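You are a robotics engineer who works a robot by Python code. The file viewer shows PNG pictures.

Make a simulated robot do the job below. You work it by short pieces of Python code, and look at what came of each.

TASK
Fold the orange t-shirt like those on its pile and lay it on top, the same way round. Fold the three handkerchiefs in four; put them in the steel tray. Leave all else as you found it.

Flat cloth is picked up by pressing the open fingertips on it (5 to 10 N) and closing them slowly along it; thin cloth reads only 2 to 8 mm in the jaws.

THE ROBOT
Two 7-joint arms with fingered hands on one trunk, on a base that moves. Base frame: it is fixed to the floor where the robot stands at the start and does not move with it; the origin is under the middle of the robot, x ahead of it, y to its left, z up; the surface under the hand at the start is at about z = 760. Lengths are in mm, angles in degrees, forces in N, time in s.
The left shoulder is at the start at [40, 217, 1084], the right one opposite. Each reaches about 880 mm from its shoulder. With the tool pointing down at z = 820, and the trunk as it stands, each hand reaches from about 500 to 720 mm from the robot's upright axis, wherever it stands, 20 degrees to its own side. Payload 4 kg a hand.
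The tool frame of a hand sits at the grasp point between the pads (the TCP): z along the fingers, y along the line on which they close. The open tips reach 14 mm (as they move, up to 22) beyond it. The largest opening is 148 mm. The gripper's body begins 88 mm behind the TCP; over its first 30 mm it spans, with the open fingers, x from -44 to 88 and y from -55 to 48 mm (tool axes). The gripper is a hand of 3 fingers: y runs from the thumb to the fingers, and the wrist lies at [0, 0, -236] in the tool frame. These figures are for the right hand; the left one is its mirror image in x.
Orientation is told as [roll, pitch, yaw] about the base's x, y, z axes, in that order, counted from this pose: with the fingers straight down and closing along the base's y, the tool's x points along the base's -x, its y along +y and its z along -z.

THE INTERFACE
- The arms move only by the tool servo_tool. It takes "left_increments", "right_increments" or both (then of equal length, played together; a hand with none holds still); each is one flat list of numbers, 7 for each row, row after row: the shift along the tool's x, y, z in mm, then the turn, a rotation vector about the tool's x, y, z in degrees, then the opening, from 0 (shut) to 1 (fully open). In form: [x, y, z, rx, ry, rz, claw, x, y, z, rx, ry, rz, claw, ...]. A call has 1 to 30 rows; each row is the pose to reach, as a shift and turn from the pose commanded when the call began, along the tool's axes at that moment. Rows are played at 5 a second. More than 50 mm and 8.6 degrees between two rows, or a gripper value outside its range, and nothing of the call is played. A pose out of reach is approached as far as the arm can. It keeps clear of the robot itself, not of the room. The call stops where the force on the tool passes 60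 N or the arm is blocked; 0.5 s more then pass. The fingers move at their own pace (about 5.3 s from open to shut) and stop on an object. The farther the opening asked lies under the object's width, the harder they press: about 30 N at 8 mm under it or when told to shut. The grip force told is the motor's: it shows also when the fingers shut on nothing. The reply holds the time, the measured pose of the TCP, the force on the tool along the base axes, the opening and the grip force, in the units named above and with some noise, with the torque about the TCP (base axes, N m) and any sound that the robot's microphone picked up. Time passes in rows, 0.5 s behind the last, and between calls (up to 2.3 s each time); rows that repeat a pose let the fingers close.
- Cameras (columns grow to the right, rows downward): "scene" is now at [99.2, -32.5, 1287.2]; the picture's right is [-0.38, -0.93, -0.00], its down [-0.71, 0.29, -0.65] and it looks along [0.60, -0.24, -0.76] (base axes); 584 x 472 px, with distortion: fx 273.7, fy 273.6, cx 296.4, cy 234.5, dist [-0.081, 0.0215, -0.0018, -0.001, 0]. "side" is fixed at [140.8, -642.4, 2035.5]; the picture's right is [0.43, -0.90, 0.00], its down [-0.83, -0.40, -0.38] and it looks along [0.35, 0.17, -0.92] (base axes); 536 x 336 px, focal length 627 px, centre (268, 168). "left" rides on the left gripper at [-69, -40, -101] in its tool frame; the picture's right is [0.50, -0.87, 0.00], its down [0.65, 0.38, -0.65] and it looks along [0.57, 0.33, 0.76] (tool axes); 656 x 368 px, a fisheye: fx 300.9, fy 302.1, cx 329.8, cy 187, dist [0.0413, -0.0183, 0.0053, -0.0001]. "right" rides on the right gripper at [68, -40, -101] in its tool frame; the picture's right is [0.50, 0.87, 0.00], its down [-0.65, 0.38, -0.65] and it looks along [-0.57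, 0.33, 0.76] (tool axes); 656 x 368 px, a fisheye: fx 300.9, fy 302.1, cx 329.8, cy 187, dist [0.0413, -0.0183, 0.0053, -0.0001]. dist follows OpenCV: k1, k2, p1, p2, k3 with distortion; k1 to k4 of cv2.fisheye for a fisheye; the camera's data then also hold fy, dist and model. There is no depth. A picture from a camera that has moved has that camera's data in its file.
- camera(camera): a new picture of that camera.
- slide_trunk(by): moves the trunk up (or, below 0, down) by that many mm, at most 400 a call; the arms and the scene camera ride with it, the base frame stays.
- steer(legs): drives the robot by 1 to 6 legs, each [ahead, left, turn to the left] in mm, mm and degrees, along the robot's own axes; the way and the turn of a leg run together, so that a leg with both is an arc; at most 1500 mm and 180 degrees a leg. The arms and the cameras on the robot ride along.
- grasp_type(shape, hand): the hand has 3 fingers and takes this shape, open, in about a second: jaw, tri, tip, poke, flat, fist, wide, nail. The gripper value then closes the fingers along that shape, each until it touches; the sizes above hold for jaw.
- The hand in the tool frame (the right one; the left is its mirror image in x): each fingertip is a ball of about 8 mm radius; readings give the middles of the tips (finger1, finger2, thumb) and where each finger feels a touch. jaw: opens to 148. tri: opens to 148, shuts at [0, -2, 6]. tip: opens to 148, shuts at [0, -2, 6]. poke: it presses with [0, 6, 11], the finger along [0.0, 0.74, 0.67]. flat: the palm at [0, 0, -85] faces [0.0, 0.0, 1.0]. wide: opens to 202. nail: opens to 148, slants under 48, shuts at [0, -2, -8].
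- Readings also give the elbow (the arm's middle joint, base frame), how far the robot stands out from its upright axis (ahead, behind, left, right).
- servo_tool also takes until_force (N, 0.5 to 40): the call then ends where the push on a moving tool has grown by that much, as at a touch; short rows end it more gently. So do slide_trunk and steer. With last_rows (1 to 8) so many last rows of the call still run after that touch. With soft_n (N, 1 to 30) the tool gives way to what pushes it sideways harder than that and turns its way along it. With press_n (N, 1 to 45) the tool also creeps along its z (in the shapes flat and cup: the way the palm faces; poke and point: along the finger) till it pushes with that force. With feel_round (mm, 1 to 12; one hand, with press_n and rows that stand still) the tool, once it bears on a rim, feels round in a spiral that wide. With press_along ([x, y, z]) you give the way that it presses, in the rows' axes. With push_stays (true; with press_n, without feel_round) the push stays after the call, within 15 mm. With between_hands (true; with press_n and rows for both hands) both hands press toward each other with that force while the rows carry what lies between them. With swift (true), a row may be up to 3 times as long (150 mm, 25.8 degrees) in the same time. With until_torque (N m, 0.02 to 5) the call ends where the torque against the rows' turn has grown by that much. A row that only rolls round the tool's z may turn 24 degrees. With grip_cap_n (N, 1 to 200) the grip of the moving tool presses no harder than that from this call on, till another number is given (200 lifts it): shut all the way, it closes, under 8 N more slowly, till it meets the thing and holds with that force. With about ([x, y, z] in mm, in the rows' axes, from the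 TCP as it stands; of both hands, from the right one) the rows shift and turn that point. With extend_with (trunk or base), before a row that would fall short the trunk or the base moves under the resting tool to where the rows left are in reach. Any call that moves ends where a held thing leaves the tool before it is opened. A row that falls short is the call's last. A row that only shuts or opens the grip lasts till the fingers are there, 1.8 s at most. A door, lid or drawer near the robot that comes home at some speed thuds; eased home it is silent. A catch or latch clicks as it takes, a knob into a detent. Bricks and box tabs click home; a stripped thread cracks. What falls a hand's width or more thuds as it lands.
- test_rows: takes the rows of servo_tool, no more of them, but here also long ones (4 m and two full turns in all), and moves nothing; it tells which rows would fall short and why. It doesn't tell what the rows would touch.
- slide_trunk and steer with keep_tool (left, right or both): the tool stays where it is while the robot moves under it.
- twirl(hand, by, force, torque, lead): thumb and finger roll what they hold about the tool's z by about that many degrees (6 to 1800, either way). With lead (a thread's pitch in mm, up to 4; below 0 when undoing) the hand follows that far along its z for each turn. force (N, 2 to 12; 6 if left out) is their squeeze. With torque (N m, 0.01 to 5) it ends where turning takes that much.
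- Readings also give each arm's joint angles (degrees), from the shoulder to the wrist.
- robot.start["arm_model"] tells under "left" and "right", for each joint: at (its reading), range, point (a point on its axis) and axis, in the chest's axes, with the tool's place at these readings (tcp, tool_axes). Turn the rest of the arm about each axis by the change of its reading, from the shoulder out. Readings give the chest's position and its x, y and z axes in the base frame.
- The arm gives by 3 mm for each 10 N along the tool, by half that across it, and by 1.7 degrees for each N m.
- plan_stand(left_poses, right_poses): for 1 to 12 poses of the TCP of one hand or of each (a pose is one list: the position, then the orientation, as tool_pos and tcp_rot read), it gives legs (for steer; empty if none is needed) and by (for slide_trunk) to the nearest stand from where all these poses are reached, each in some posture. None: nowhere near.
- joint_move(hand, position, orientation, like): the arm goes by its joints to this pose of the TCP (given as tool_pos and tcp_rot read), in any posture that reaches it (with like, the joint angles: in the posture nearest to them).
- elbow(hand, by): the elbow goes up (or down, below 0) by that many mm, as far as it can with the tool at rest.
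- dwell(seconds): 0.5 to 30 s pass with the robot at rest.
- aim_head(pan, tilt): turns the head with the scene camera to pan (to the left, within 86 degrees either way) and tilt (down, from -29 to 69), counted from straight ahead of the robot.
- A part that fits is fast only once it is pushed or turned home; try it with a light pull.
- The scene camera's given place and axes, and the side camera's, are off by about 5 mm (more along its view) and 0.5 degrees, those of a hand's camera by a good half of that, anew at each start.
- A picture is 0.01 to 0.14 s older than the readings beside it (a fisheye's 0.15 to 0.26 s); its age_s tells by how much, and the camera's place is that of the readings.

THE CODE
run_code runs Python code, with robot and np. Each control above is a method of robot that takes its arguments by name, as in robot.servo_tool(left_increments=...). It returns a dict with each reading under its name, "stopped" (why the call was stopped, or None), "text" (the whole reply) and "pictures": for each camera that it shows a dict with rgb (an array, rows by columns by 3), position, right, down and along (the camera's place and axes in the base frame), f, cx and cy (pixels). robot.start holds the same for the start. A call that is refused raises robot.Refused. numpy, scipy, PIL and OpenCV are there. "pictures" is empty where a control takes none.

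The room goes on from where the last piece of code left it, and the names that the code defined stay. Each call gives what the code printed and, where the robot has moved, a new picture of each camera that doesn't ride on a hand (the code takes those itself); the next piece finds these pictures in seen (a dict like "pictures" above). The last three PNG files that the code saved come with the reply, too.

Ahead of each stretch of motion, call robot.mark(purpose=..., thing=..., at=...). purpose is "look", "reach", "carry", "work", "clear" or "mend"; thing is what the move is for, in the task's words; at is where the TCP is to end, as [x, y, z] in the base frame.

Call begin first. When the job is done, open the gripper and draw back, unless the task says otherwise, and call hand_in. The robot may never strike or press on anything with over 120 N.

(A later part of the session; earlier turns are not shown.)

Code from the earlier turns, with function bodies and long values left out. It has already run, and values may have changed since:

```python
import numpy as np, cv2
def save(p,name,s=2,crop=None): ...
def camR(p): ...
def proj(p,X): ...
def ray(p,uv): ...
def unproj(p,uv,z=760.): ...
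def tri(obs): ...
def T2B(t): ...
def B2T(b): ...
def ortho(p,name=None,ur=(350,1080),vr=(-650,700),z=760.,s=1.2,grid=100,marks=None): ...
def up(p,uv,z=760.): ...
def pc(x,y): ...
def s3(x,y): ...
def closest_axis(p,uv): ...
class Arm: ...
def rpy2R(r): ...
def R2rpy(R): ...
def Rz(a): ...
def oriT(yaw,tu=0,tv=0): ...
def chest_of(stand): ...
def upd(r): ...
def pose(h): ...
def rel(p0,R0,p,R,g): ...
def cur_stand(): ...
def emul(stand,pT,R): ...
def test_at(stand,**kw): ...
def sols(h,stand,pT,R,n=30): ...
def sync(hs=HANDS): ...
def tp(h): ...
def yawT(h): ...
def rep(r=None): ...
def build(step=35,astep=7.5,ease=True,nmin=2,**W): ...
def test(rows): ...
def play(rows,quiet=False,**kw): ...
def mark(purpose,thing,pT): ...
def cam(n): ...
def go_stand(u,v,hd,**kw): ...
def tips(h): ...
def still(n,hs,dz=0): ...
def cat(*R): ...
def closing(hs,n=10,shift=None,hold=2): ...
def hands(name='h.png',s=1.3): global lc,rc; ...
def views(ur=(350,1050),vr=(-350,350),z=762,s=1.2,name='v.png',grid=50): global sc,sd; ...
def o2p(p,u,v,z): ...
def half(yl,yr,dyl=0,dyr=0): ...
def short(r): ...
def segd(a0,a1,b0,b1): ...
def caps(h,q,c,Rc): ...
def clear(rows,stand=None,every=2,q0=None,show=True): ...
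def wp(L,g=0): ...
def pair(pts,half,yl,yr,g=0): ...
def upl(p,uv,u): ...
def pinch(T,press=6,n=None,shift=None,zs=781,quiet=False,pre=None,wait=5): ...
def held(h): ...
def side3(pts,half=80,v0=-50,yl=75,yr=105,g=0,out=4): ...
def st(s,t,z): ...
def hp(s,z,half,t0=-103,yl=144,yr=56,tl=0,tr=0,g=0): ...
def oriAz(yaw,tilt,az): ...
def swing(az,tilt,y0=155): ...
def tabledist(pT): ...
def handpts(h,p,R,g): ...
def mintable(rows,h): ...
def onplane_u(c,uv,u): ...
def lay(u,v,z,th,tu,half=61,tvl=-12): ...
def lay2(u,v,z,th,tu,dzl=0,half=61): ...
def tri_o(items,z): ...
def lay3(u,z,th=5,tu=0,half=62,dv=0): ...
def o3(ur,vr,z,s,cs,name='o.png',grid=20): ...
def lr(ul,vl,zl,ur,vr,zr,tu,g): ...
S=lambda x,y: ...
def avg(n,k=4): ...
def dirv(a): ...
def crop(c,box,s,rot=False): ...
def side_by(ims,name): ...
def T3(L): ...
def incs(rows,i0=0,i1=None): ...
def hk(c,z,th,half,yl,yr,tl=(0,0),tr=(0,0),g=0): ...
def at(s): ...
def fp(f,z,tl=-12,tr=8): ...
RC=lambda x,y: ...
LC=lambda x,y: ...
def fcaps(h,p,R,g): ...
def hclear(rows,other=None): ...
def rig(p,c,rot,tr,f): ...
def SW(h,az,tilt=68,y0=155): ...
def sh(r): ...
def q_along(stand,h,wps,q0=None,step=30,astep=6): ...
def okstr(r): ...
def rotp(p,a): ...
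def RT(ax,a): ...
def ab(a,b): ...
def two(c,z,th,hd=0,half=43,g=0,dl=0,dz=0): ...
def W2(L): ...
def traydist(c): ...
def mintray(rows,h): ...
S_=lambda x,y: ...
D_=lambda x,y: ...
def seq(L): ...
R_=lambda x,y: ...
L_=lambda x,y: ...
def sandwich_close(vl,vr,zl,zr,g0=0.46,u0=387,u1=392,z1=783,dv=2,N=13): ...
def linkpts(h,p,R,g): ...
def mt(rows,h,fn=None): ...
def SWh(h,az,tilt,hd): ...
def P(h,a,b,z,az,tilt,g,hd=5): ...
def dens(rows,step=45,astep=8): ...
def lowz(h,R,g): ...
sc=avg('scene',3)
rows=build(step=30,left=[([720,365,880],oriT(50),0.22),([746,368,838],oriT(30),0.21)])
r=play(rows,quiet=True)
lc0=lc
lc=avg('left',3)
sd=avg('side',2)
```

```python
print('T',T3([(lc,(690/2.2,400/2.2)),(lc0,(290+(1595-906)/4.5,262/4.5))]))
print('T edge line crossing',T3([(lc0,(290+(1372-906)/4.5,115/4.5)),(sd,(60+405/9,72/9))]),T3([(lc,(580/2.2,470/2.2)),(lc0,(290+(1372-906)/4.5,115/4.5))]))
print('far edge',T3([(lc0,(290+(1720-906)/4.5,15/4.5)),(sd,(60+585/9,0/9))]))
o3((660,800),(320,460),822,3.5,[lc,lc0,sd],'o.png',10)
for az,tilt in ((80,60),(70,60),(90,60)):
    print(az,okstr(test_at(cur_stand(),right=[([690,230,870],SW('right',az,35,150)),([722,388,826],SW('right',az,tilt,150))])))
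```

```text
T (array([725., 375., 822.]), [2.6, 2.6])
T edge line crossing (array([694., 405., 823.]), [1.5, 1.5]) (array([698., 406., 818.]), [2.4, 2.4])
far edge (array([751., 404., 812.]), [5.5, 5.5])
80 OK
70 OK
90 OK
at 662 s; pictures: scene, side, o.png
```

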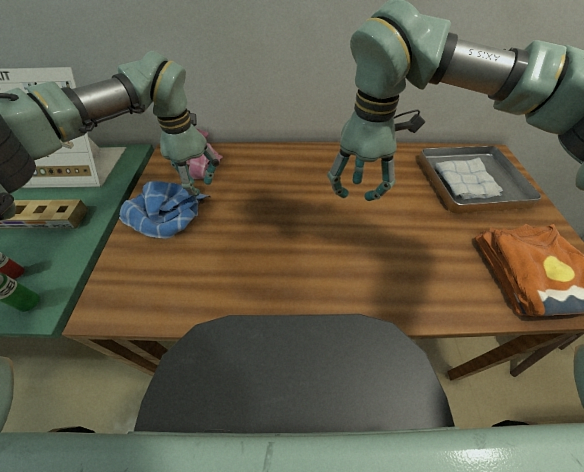

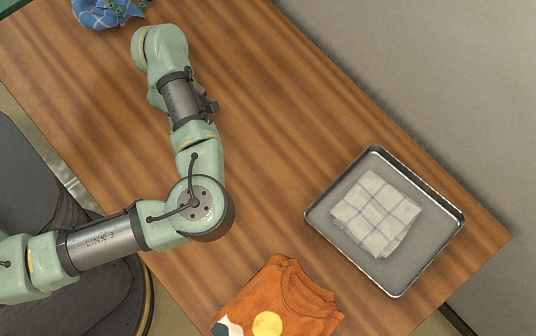

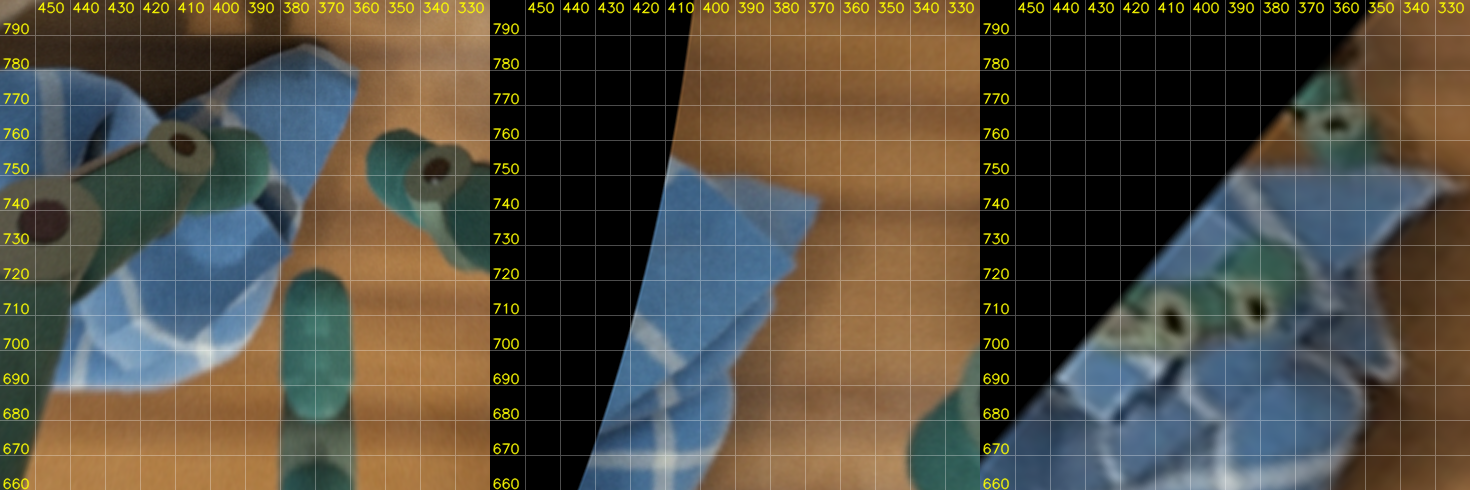

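```python
Rr=SW('right',85,60,150)
W=dict(left=[([750,385,895],oriT(30),0.24),([755,440,925],oriT(30),0.25),([755,450,930],oriT(30),0.25)],
       right=[([660,130,900],SW('right',85,18,158),0.2),([700,260,860],SW('right',85,45,152),0.15),([721,345,830],Rr,0.14)])
rows=build(step=32,**W); test(rows); clear(rows); hclear(rows)
mark('reach','blue handkerchief',[724,396,828])
r=play(rows,quiet=True); rep(r)
hands('h.png',1.4); rc=avg('right',3); sc=avg('scene',2)
side_by([crop(rc,(230,60,430,240),4),crop(sc,(130,160,240,245),8.47)],'c1.png')
```

```text
test 14 rows: every row is in reach
clearance (84, 13, 'palm', 'palm') ik err 0.4 {'left': [105, 35, -104, 61, -114, 112, -71], 'right': [62, 1, -61, 63, -106, 60, -2]}
hand clearance (93, 13, 0, 1)
  | left joints allow a turn about the tool's z of: [100.0, -260.0]
  | right joints allow a turn about the tool's z of: [190.0, -170.0]
L T [754.8 452.2 929.6] yaw 30.3 zT [-0. -0. -1.] F [-0.5  0.7  0.2] w 36.1 gf 0.0 q [105, 36, -104, 62, -113, 111, -70]
R T [722.5 348.  829. ] yaw 101.2 zT [ 0.07  0.86 -0.5 ] F [-1.  -2.  -4.3] w 20.8 gf 0.1 q [63, 1, -62, 64, -105, 59, 0]
t 666.0 stand [ 142.3  140.7   -0.3 1078. ]
at 666 s; pictures: scene, side, h.png, c1.png
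```

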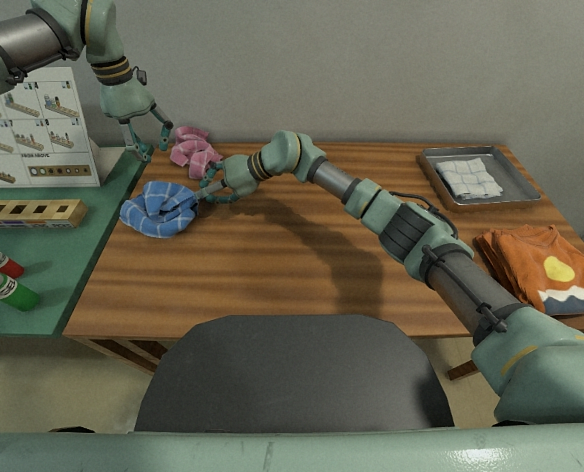

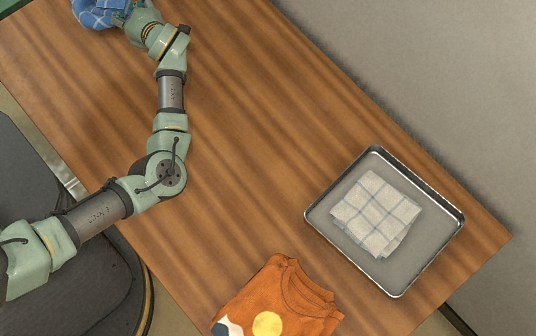

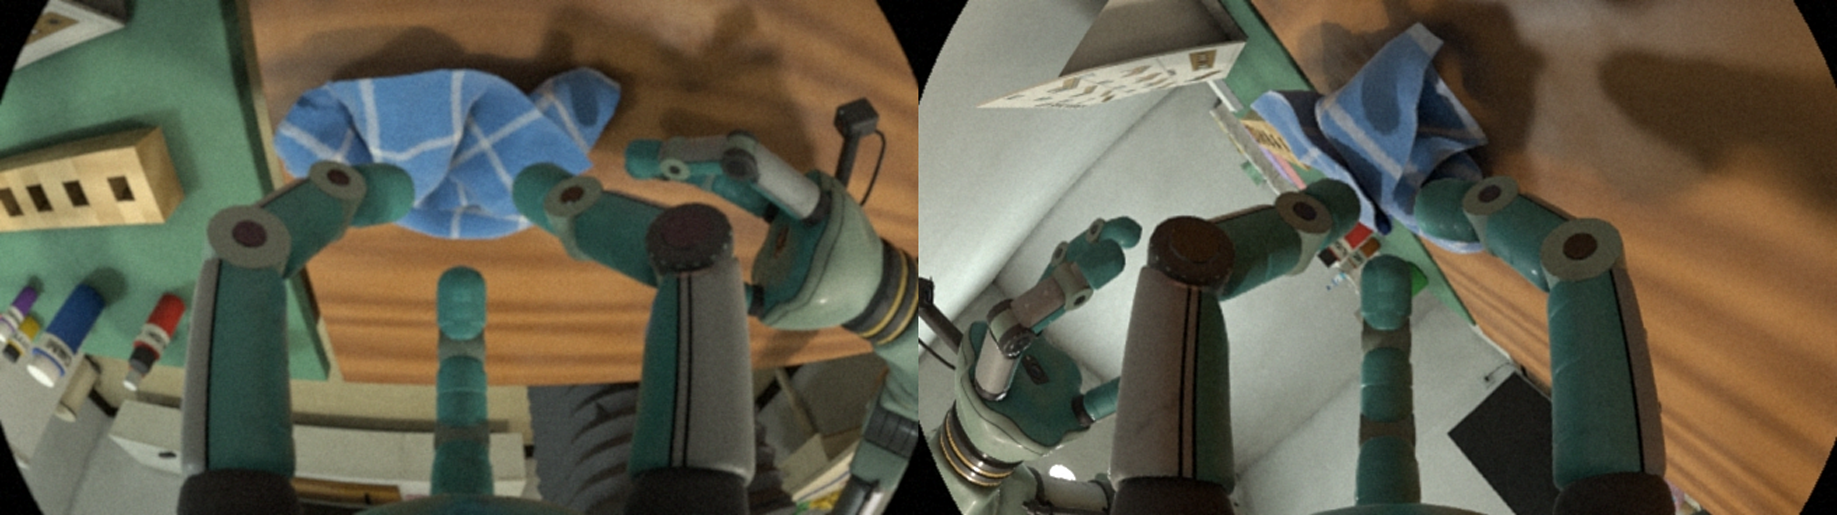

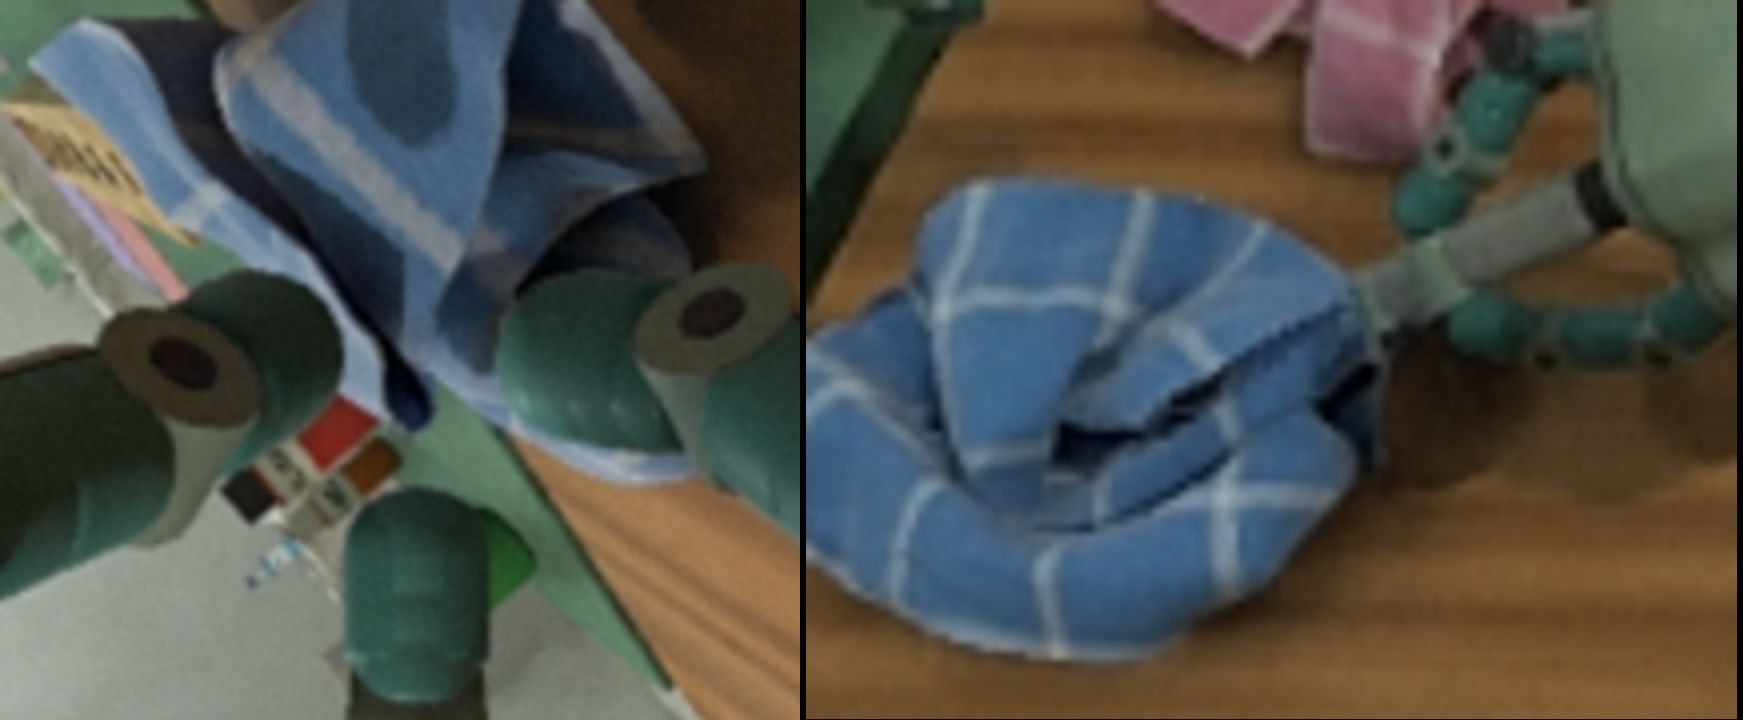

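```python
print('T',T3([(rc,(326,160)),(lc,(421.5,120))]))
sync(['right'])
rows=build(step=12,right=[([724,375,831],Rr,0.14),([724,397,831],Rr,0.14)])
r=play(rows,quiet=True); rep(r); print(np.round(tips('right')))
hands('h.png',1.4); rc=avg('right',2); sc=avg('scene',2)
side_by([crop(rc,(230,60,430,240),4),crop(sc,(130,160,240,245),8.47)],'c1.png')
```

```text
T (array([719., 376., 821.]), [3.5, 3.5])
  | right joints allow a turn about the tool's z of: [190.0, -170.0]
L T [754.7 452.1 929.8] yaw 30.3 zT [-0. -0. -1.] F [-0.5  0.6  0. ] w 36.1 gf 0.0 q [105, 36, -104, 62, -113, 112, -70]
R T [724.3 397.  830.9] yaw 101.1 zT [ 0.08  0.86 -0.5 ] F [-0.9 -2.2 -4.1] w 20.8 gf 0.0 q [65, -6, -62, 54, -104, 57, -2]
t 668.0 stand [ 142.3  140.7   -0.3 1078. ]
[[724. 393. 812.]
 [709. 408. 836.]
 [741. 405. 836.]]
at 668 s; pictures: scene, side, h.png, c1.png
```

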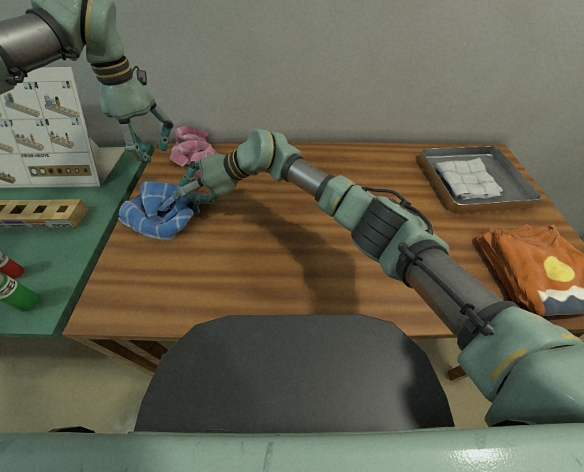

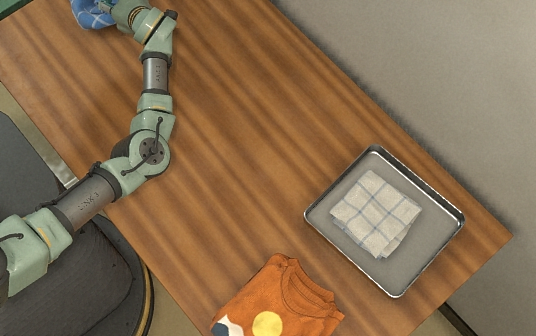

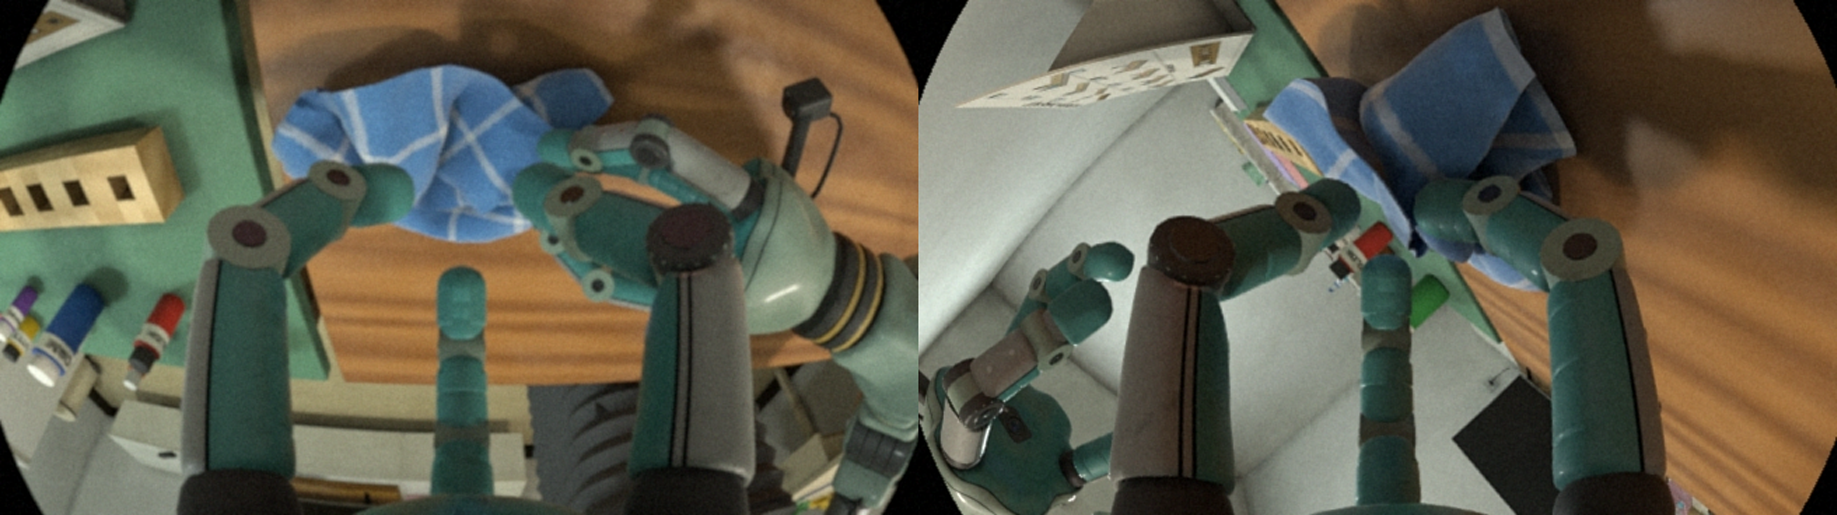

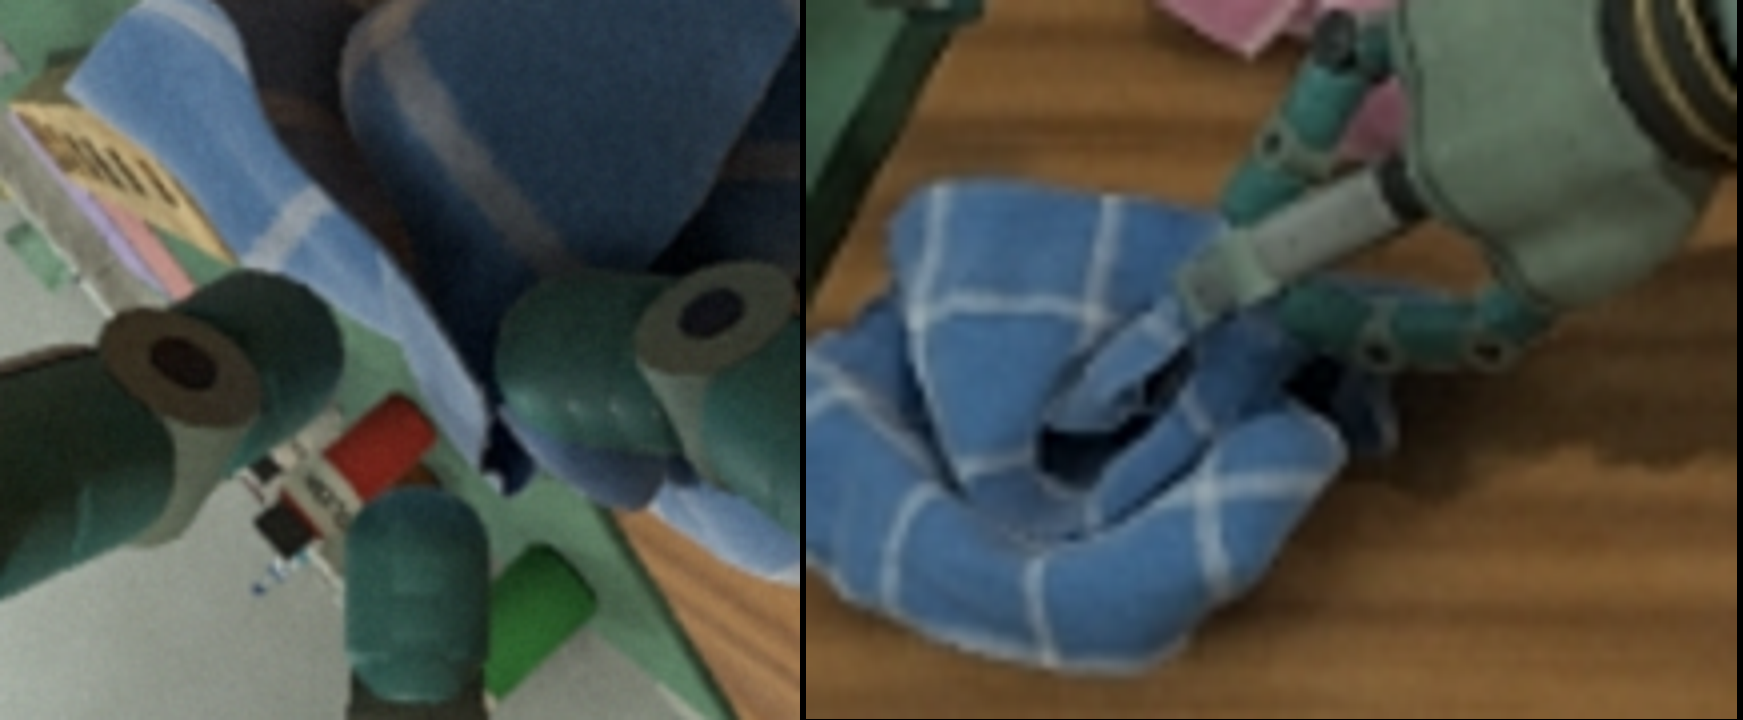

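```python
lc=avg('left',3); rc=avg('right',3); sd=avg('side',3)
def rayu(c,uv,us):
    a,b=up(c,uv,700)[0],up(c,uv,900)[0]
    o=B2T(np.array(c['position'])); d=ray(c,uv); d=B2T(np.array(d).reshape(-1)[:3])
    return [np.round(o+d*(u-o[0])/d[0]).tolist() for u in us]
print(B2T(np.array(rc['position'])))
print(rayu(rc,(352.5,164),(705,712,719,726)))
print(rayu(rc,(230+320/4,60+192/4),(740,750,760)))
side_by([crop(lc,(310,70,450,180),6),crop(sd,(80,0,150,40),12)],'c1.png')
for p in ([719,395,822],[712,400,820]): print(np.round(proj(lc,T2B(np.array(p,float)))),np.round(proj(sd,T2B(np.array(p,float)))),np.round(proj(sc,T2B(np.array(p,float)))))
```

```text
[783.8039958  284.37993278 847.4       ]
[[705.0, 426.0, 814.0], [712.0, 413.0, 817.0], [719.0, 400.0, 820.0], [726.0, 388.0, 823.0]]
[[740.0, 441.0, 812.0], [750.0, 405.0, 820.0], [760.0, 370.0, 828.0]]
[401. 124.] [117.   5.] [190. 194.]
[393. 130.] [113.   6.] [188. 197.]
at 668 s; pictures: c1.png
```

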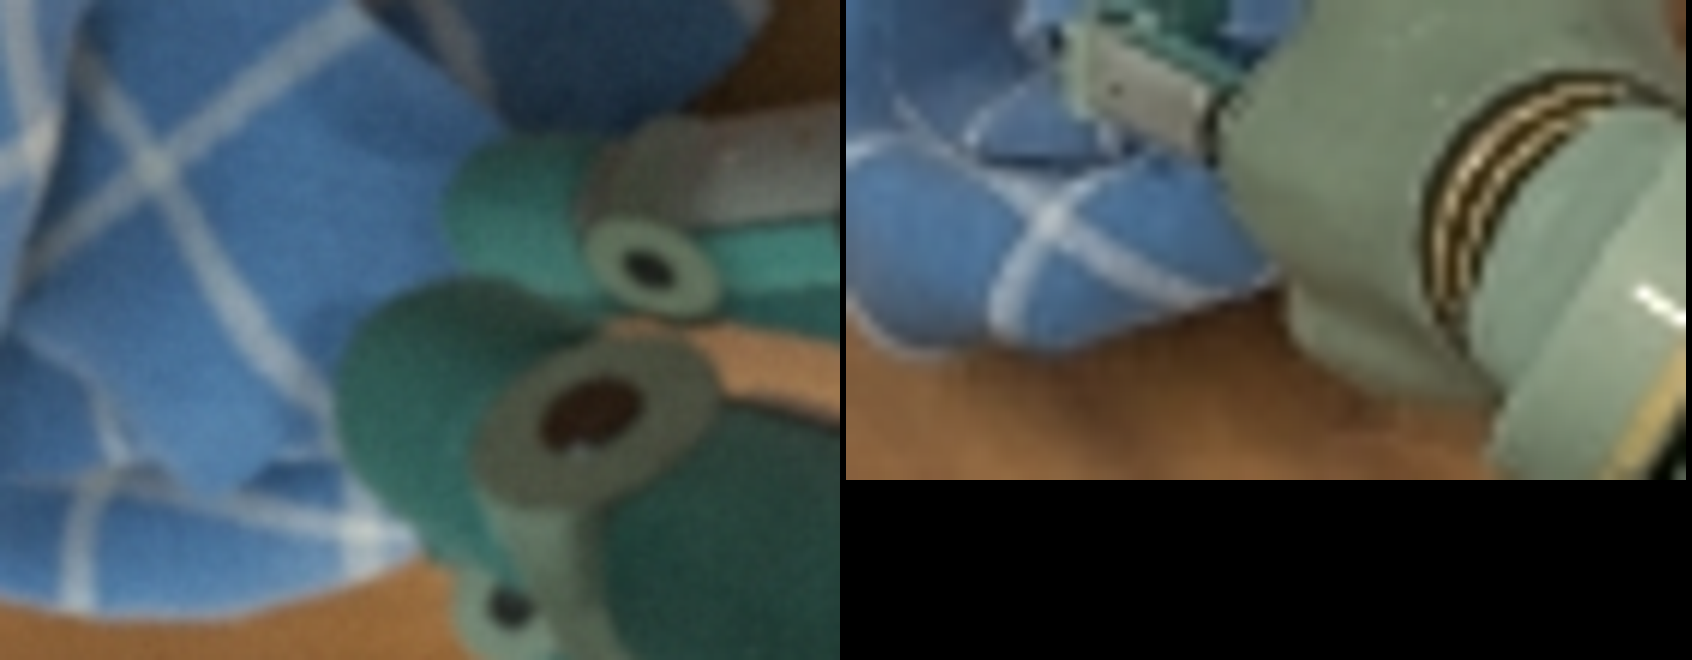

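```python
rows={'right':[(T2B(np.array(p,float)),Rr,g_) for p,g_ in (([723,399,837],0.14),([723,400,841],0.14),([722,404,834],0.17),([722,410,829],0.17),([722,417,829],0.17),([722,420,830],0.17))]}
test(rows)
r=play(rows,quiet=True); rep(r); print(np.round(tips('right')))
lc=avg('left',2); rc=avg('right',2); sc=avg('scene',2)
side_by([crop(rc,(230,60,430,240),4),crop(sc,(130,160,240,245),8.47)],'c1.png')
save(crop(lc,(180,20,520,200),4),'c2.png',1)
```

```text
test 6 rows: every row is in reach
  | right joints allow a turn about the tool's z of: [180.0, -160.0]
L T [754.7 452.1 929.8] yaw 30.3 zT [-0. -0. -1.] F [-0.6  0.5 -0.1] w 36.1 gf 0.1 q [105, 36, -104, 62, -113, 112, -70]
R T [722.8 419.8 829.5] yaw 101.1 zT [ 0.08  0.86 -0.5 ] F [-0.9 -2.7 -4.3] w 24.7 gf 0.0 q [65, -10, -62, 49, -104, 56, -4]
t 669.7 stand [ 142.3  140.7   -0.3 1078. ]
[[723. 414. 808.]
 [705. 431. 836.]
 [741. 428. 835.]]
at 670 s; pictures: scene, side, c1.png, c2.png
```

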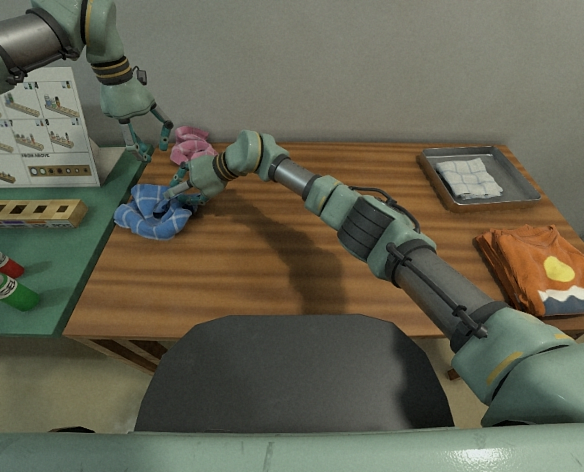

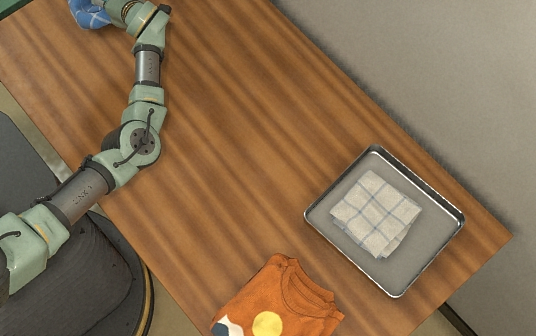

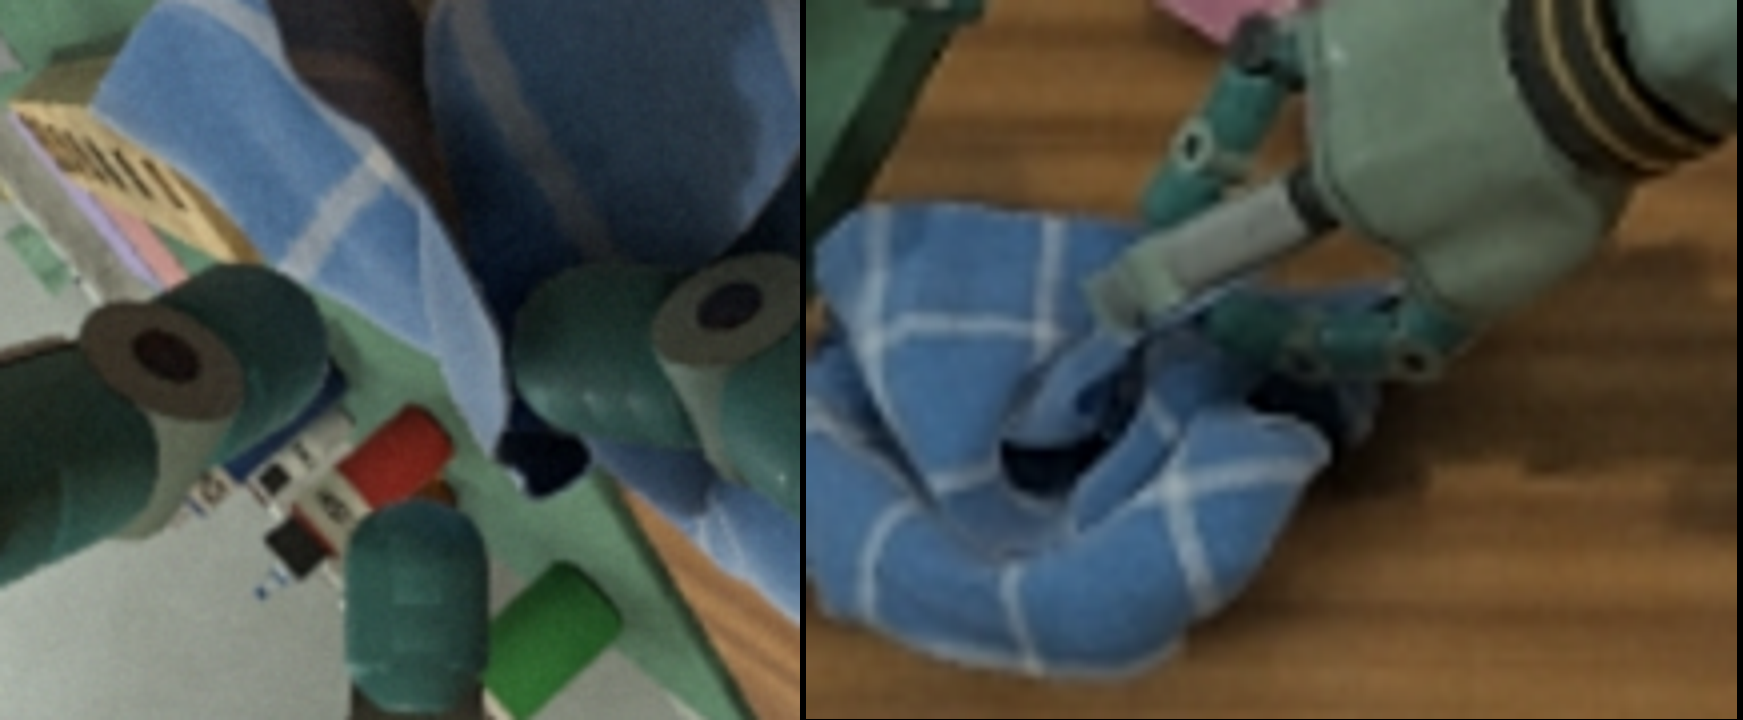

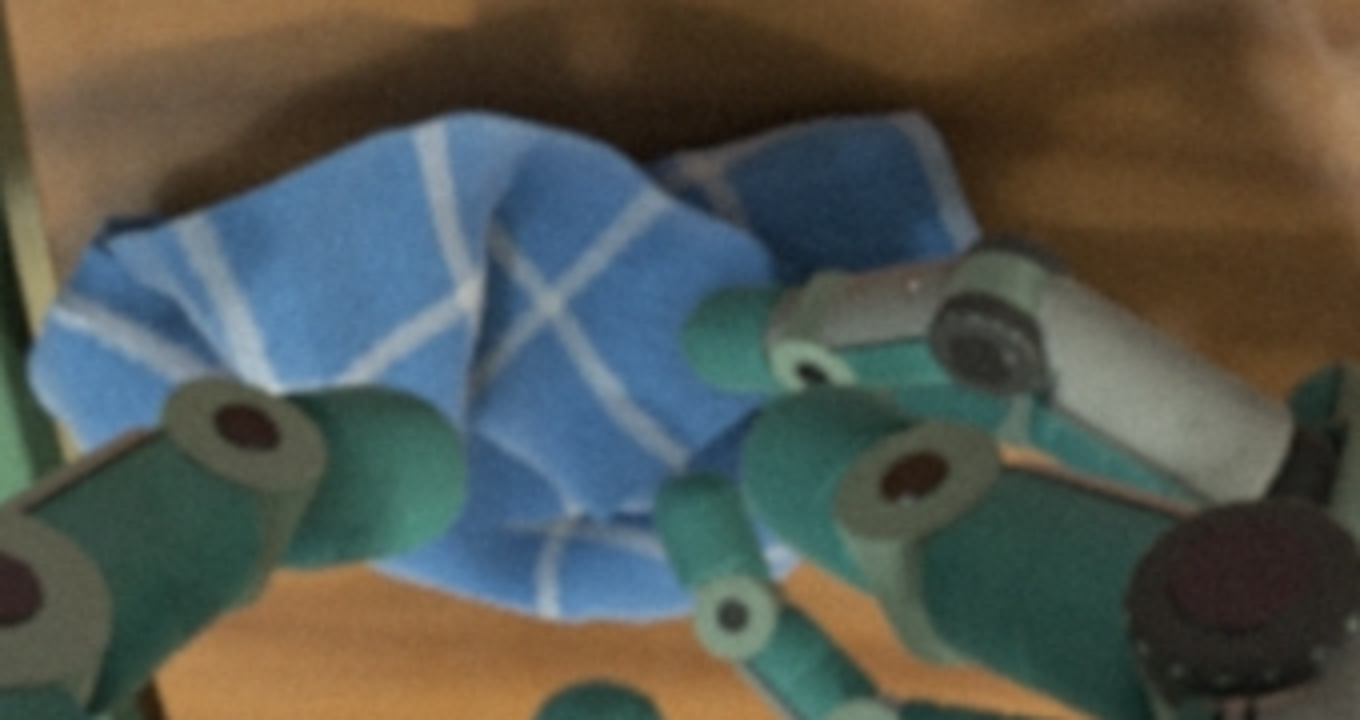

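```python
print(rayu(rc,(356,152.5),(715,720,725,730,735)))
for z in (815,822): print(z,np.round(up(lc,[(180+690/4,20+455/4),(180+755/4,20+405/4),(180+660/4,20+190/4),(180+765/4,20+255/4),(180+548/4,20+300/4)],z)).tolist())
print('far edge line',T3([(lc,(180+662/4,20+188/4)),(rc,(230+388/4,60+168/4))]))
save(crop(avg('right',4),(310,90,400,200),9),'c1.png',1)
```

```text
[[715.0, 435.0, 811.0], [720.0, 425.0, 814.0], [725.0, 416.0, 816.0], [730.0, 407.0, 819.0], [735.0, 397.0, 822.0]]
815 [[705.0, 433.0, 815.0], [717.0, 420.0, 815.0], [762.0, 441.0, 815.0], [749.0, 420.0, 815.0], [739.0, 462.0, 815.0]]
822 [[709.0, 433.0, 822.0], [720.0, 421.0, 822.0], [764.0, 441.0, 822.0], [752.0, 421.0, 822.0], [742.0, 461.0, 822.0]]
far edge line (array([751., 438., 806.]), [8.0, 8.0])
at 670 s; pictures: c1.png
```

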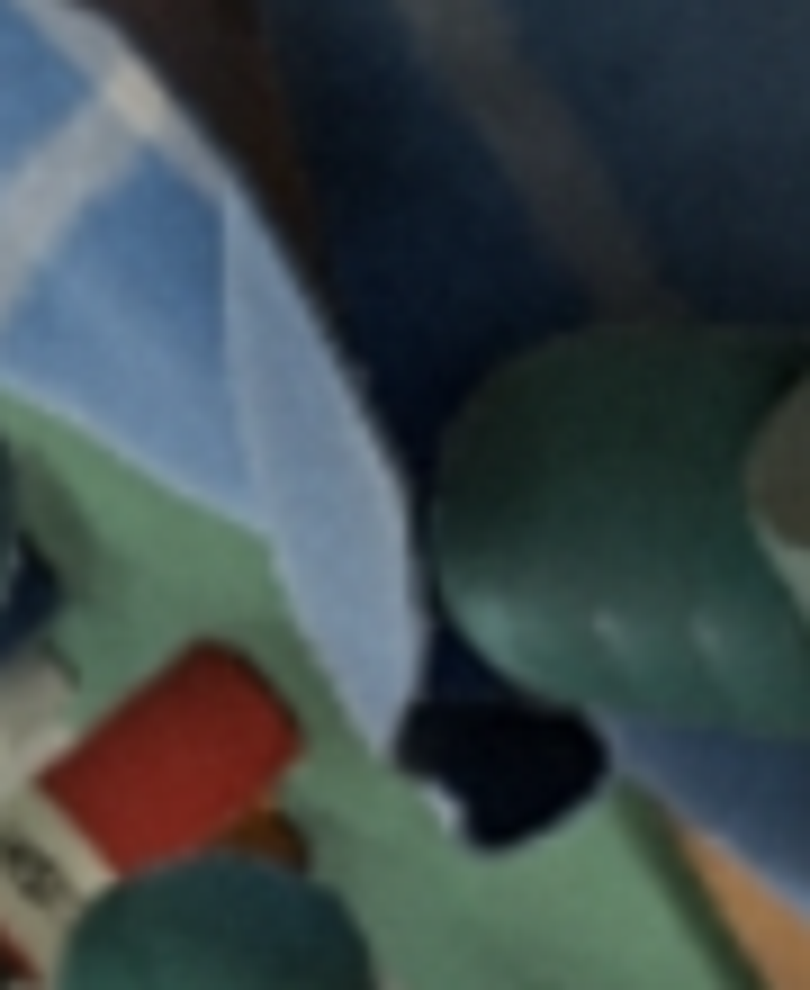

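```python
rows={'right':[(T2B(np.array(p,float)),Rr,g_) for p,g_ in (([726,421,829],0.14),([729,423,828],0.11),([730,424,826],0.08),([730,424,825],0.04),([730,424,825],0),([730,424,825],0),([730,424,825],0))]}
r=play(rows,quiet=True); rep(r); print(np.round(tips('right')))
rc=avg('right',2); a=crop(rc,(230,60,430,240),4)
if held('right'):
    mark('work','blue handkerchief',[660,330,930])
    rows=build(step=20,right=[([722,412,850],Rr,0),([690,370,895],SW('right',80,55,150),0),([660,330,925],SW('right',75,50,150),0)]); test(rows); hclear(rows)
    r=play(rows,quiet=True); rep(r)
lc=avg('left',2); rc=avg('right',2); sc=avg('scene',2)
side_by([a,crop(sc,(100,110,280,260),4.8)],'c1.png')
hands('h.png',1.4)
```

```text
| left_mean force: [-0.29, 0.74, 0.05]
  | right_mean force: [-2.19, -1.8, -4.35]
  | right joints allow a turn about the tool's z of: [190.0, -160.0]
L T [754.7 452.2 929.8] yaw 30.3 zT [-0. -0. -1.] F [-0.5  0.4  0. ] w 36.1 gf 0.0 q [105, 36, -104, 62, -113, 112, -70]
R T [730.1 424.1 825.4] yaw 101.3 zT [ 0.08  0.86 -0.5 ] F [-1.2 -2.4 -4.7] w 9.4 gf 30.0 q [66, -12, -62, 44, -102, 57, -8]
t 672.8 stand [ 142.3  140.7   -0.3 1078. ]
[[729. 423. 818.]
 [728. 426. 827.]
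 [738. 428. 827.]]
test 10 rows: every row is in reach
hand clearance (29, 2, 0, 1)
  | right joints allow a turn about the tool's z of: [160.0, -230.0]
L T [754.7 452.2 929.8] yaw 30.3 zT [-0. -0. -1.] F [-0.6  0.5  0.3] w 36.1 gf 0.0 q [105, 36, -104, 62, -113, 112, -70]
R T [660.5 328.9 924.9] yaw 95.6 zT [ 0.2   0.74 -0.65] F [-1.4 -2.1 -4.3] w 9.4 gf 29.4 q [74, 8, -68, 94, -129, 71, 45]
t 676.0 stand [ 142.3  140.7   -0.3 1077.8]
at 676 s; pictures: scene, side, c1.png, h.png
```

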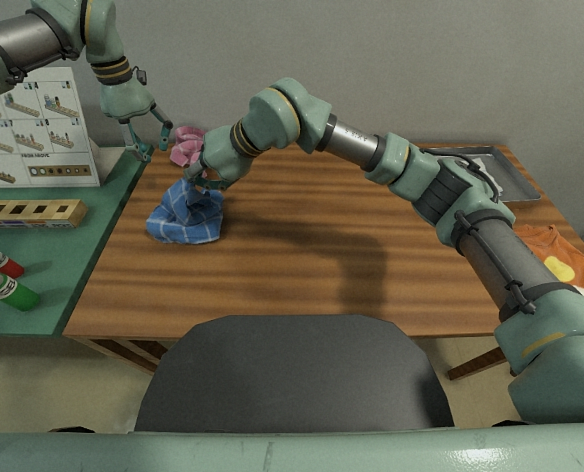

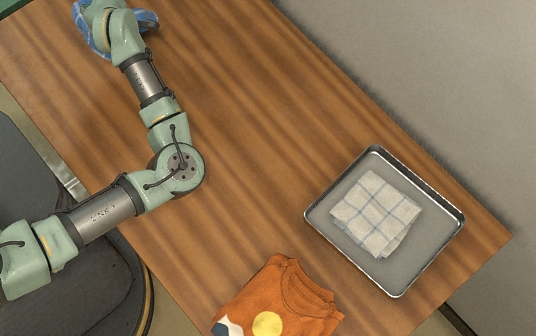

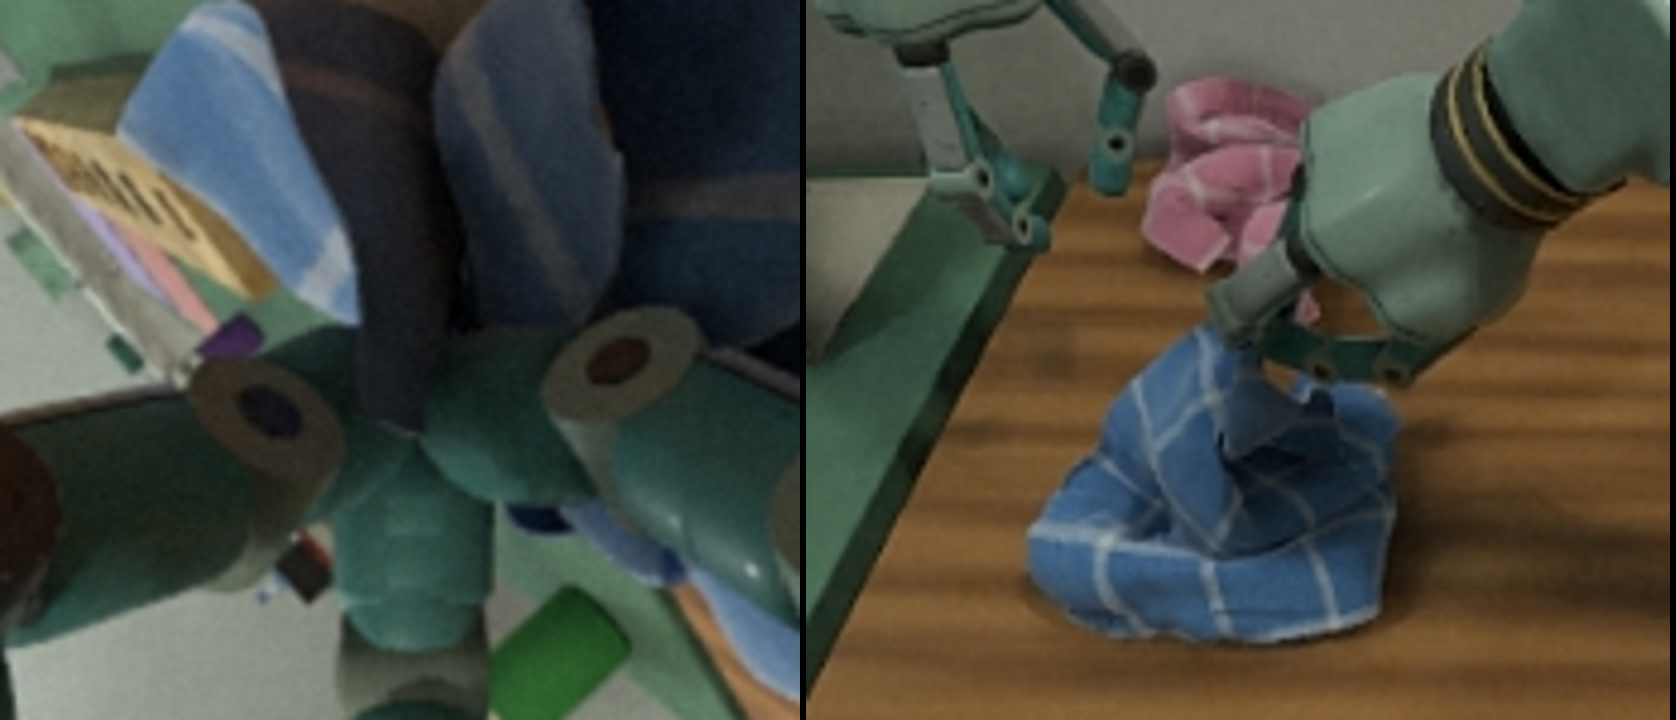

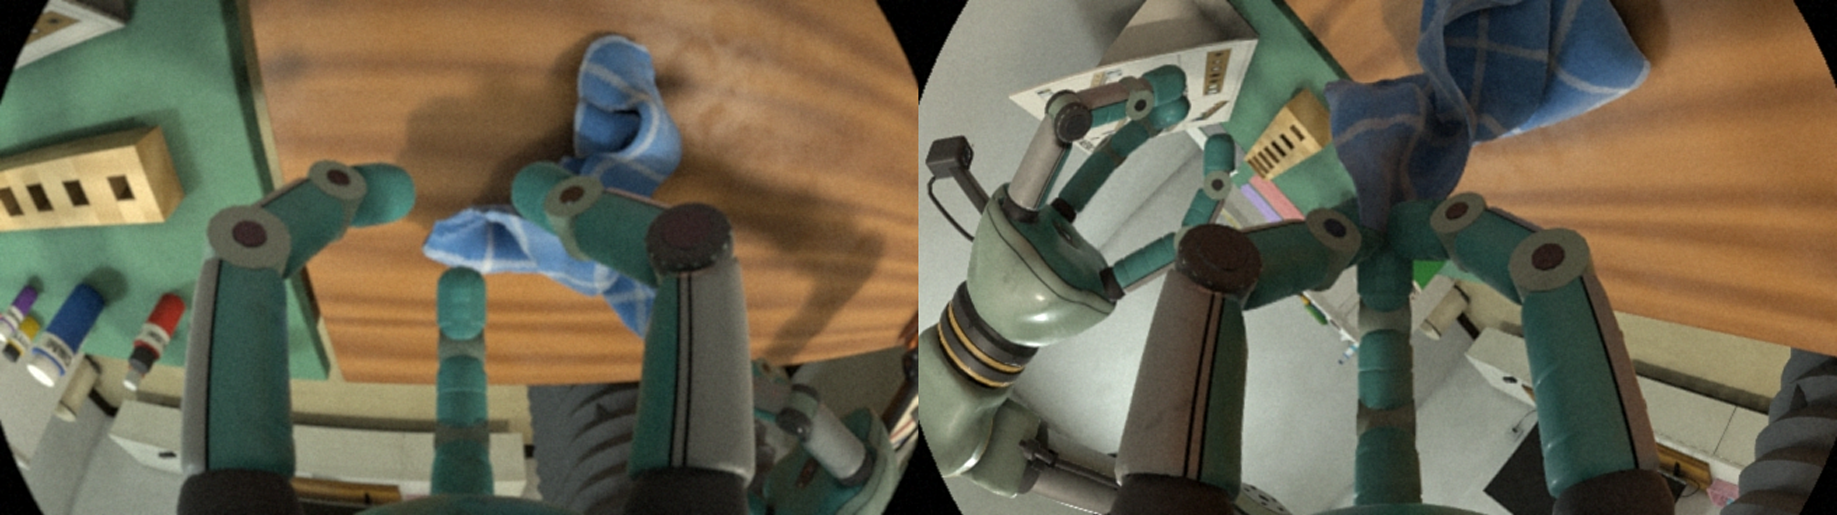

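```python
lc=avg('left',3); rc=avg('right',3); sc=avg('scene',3); sd=avg('side',3)
side_by([crop(lc,(290,10,500,250),4),crop(rc,(280,0,540,200),3.6)],'c1.png')
side_by([crop(sc,(135,165,240,255),9),crop(sd,(60,0,170,75),8)],'c2.png')
```

```text
at 676 s; pictures: c1.png, c2.png
```

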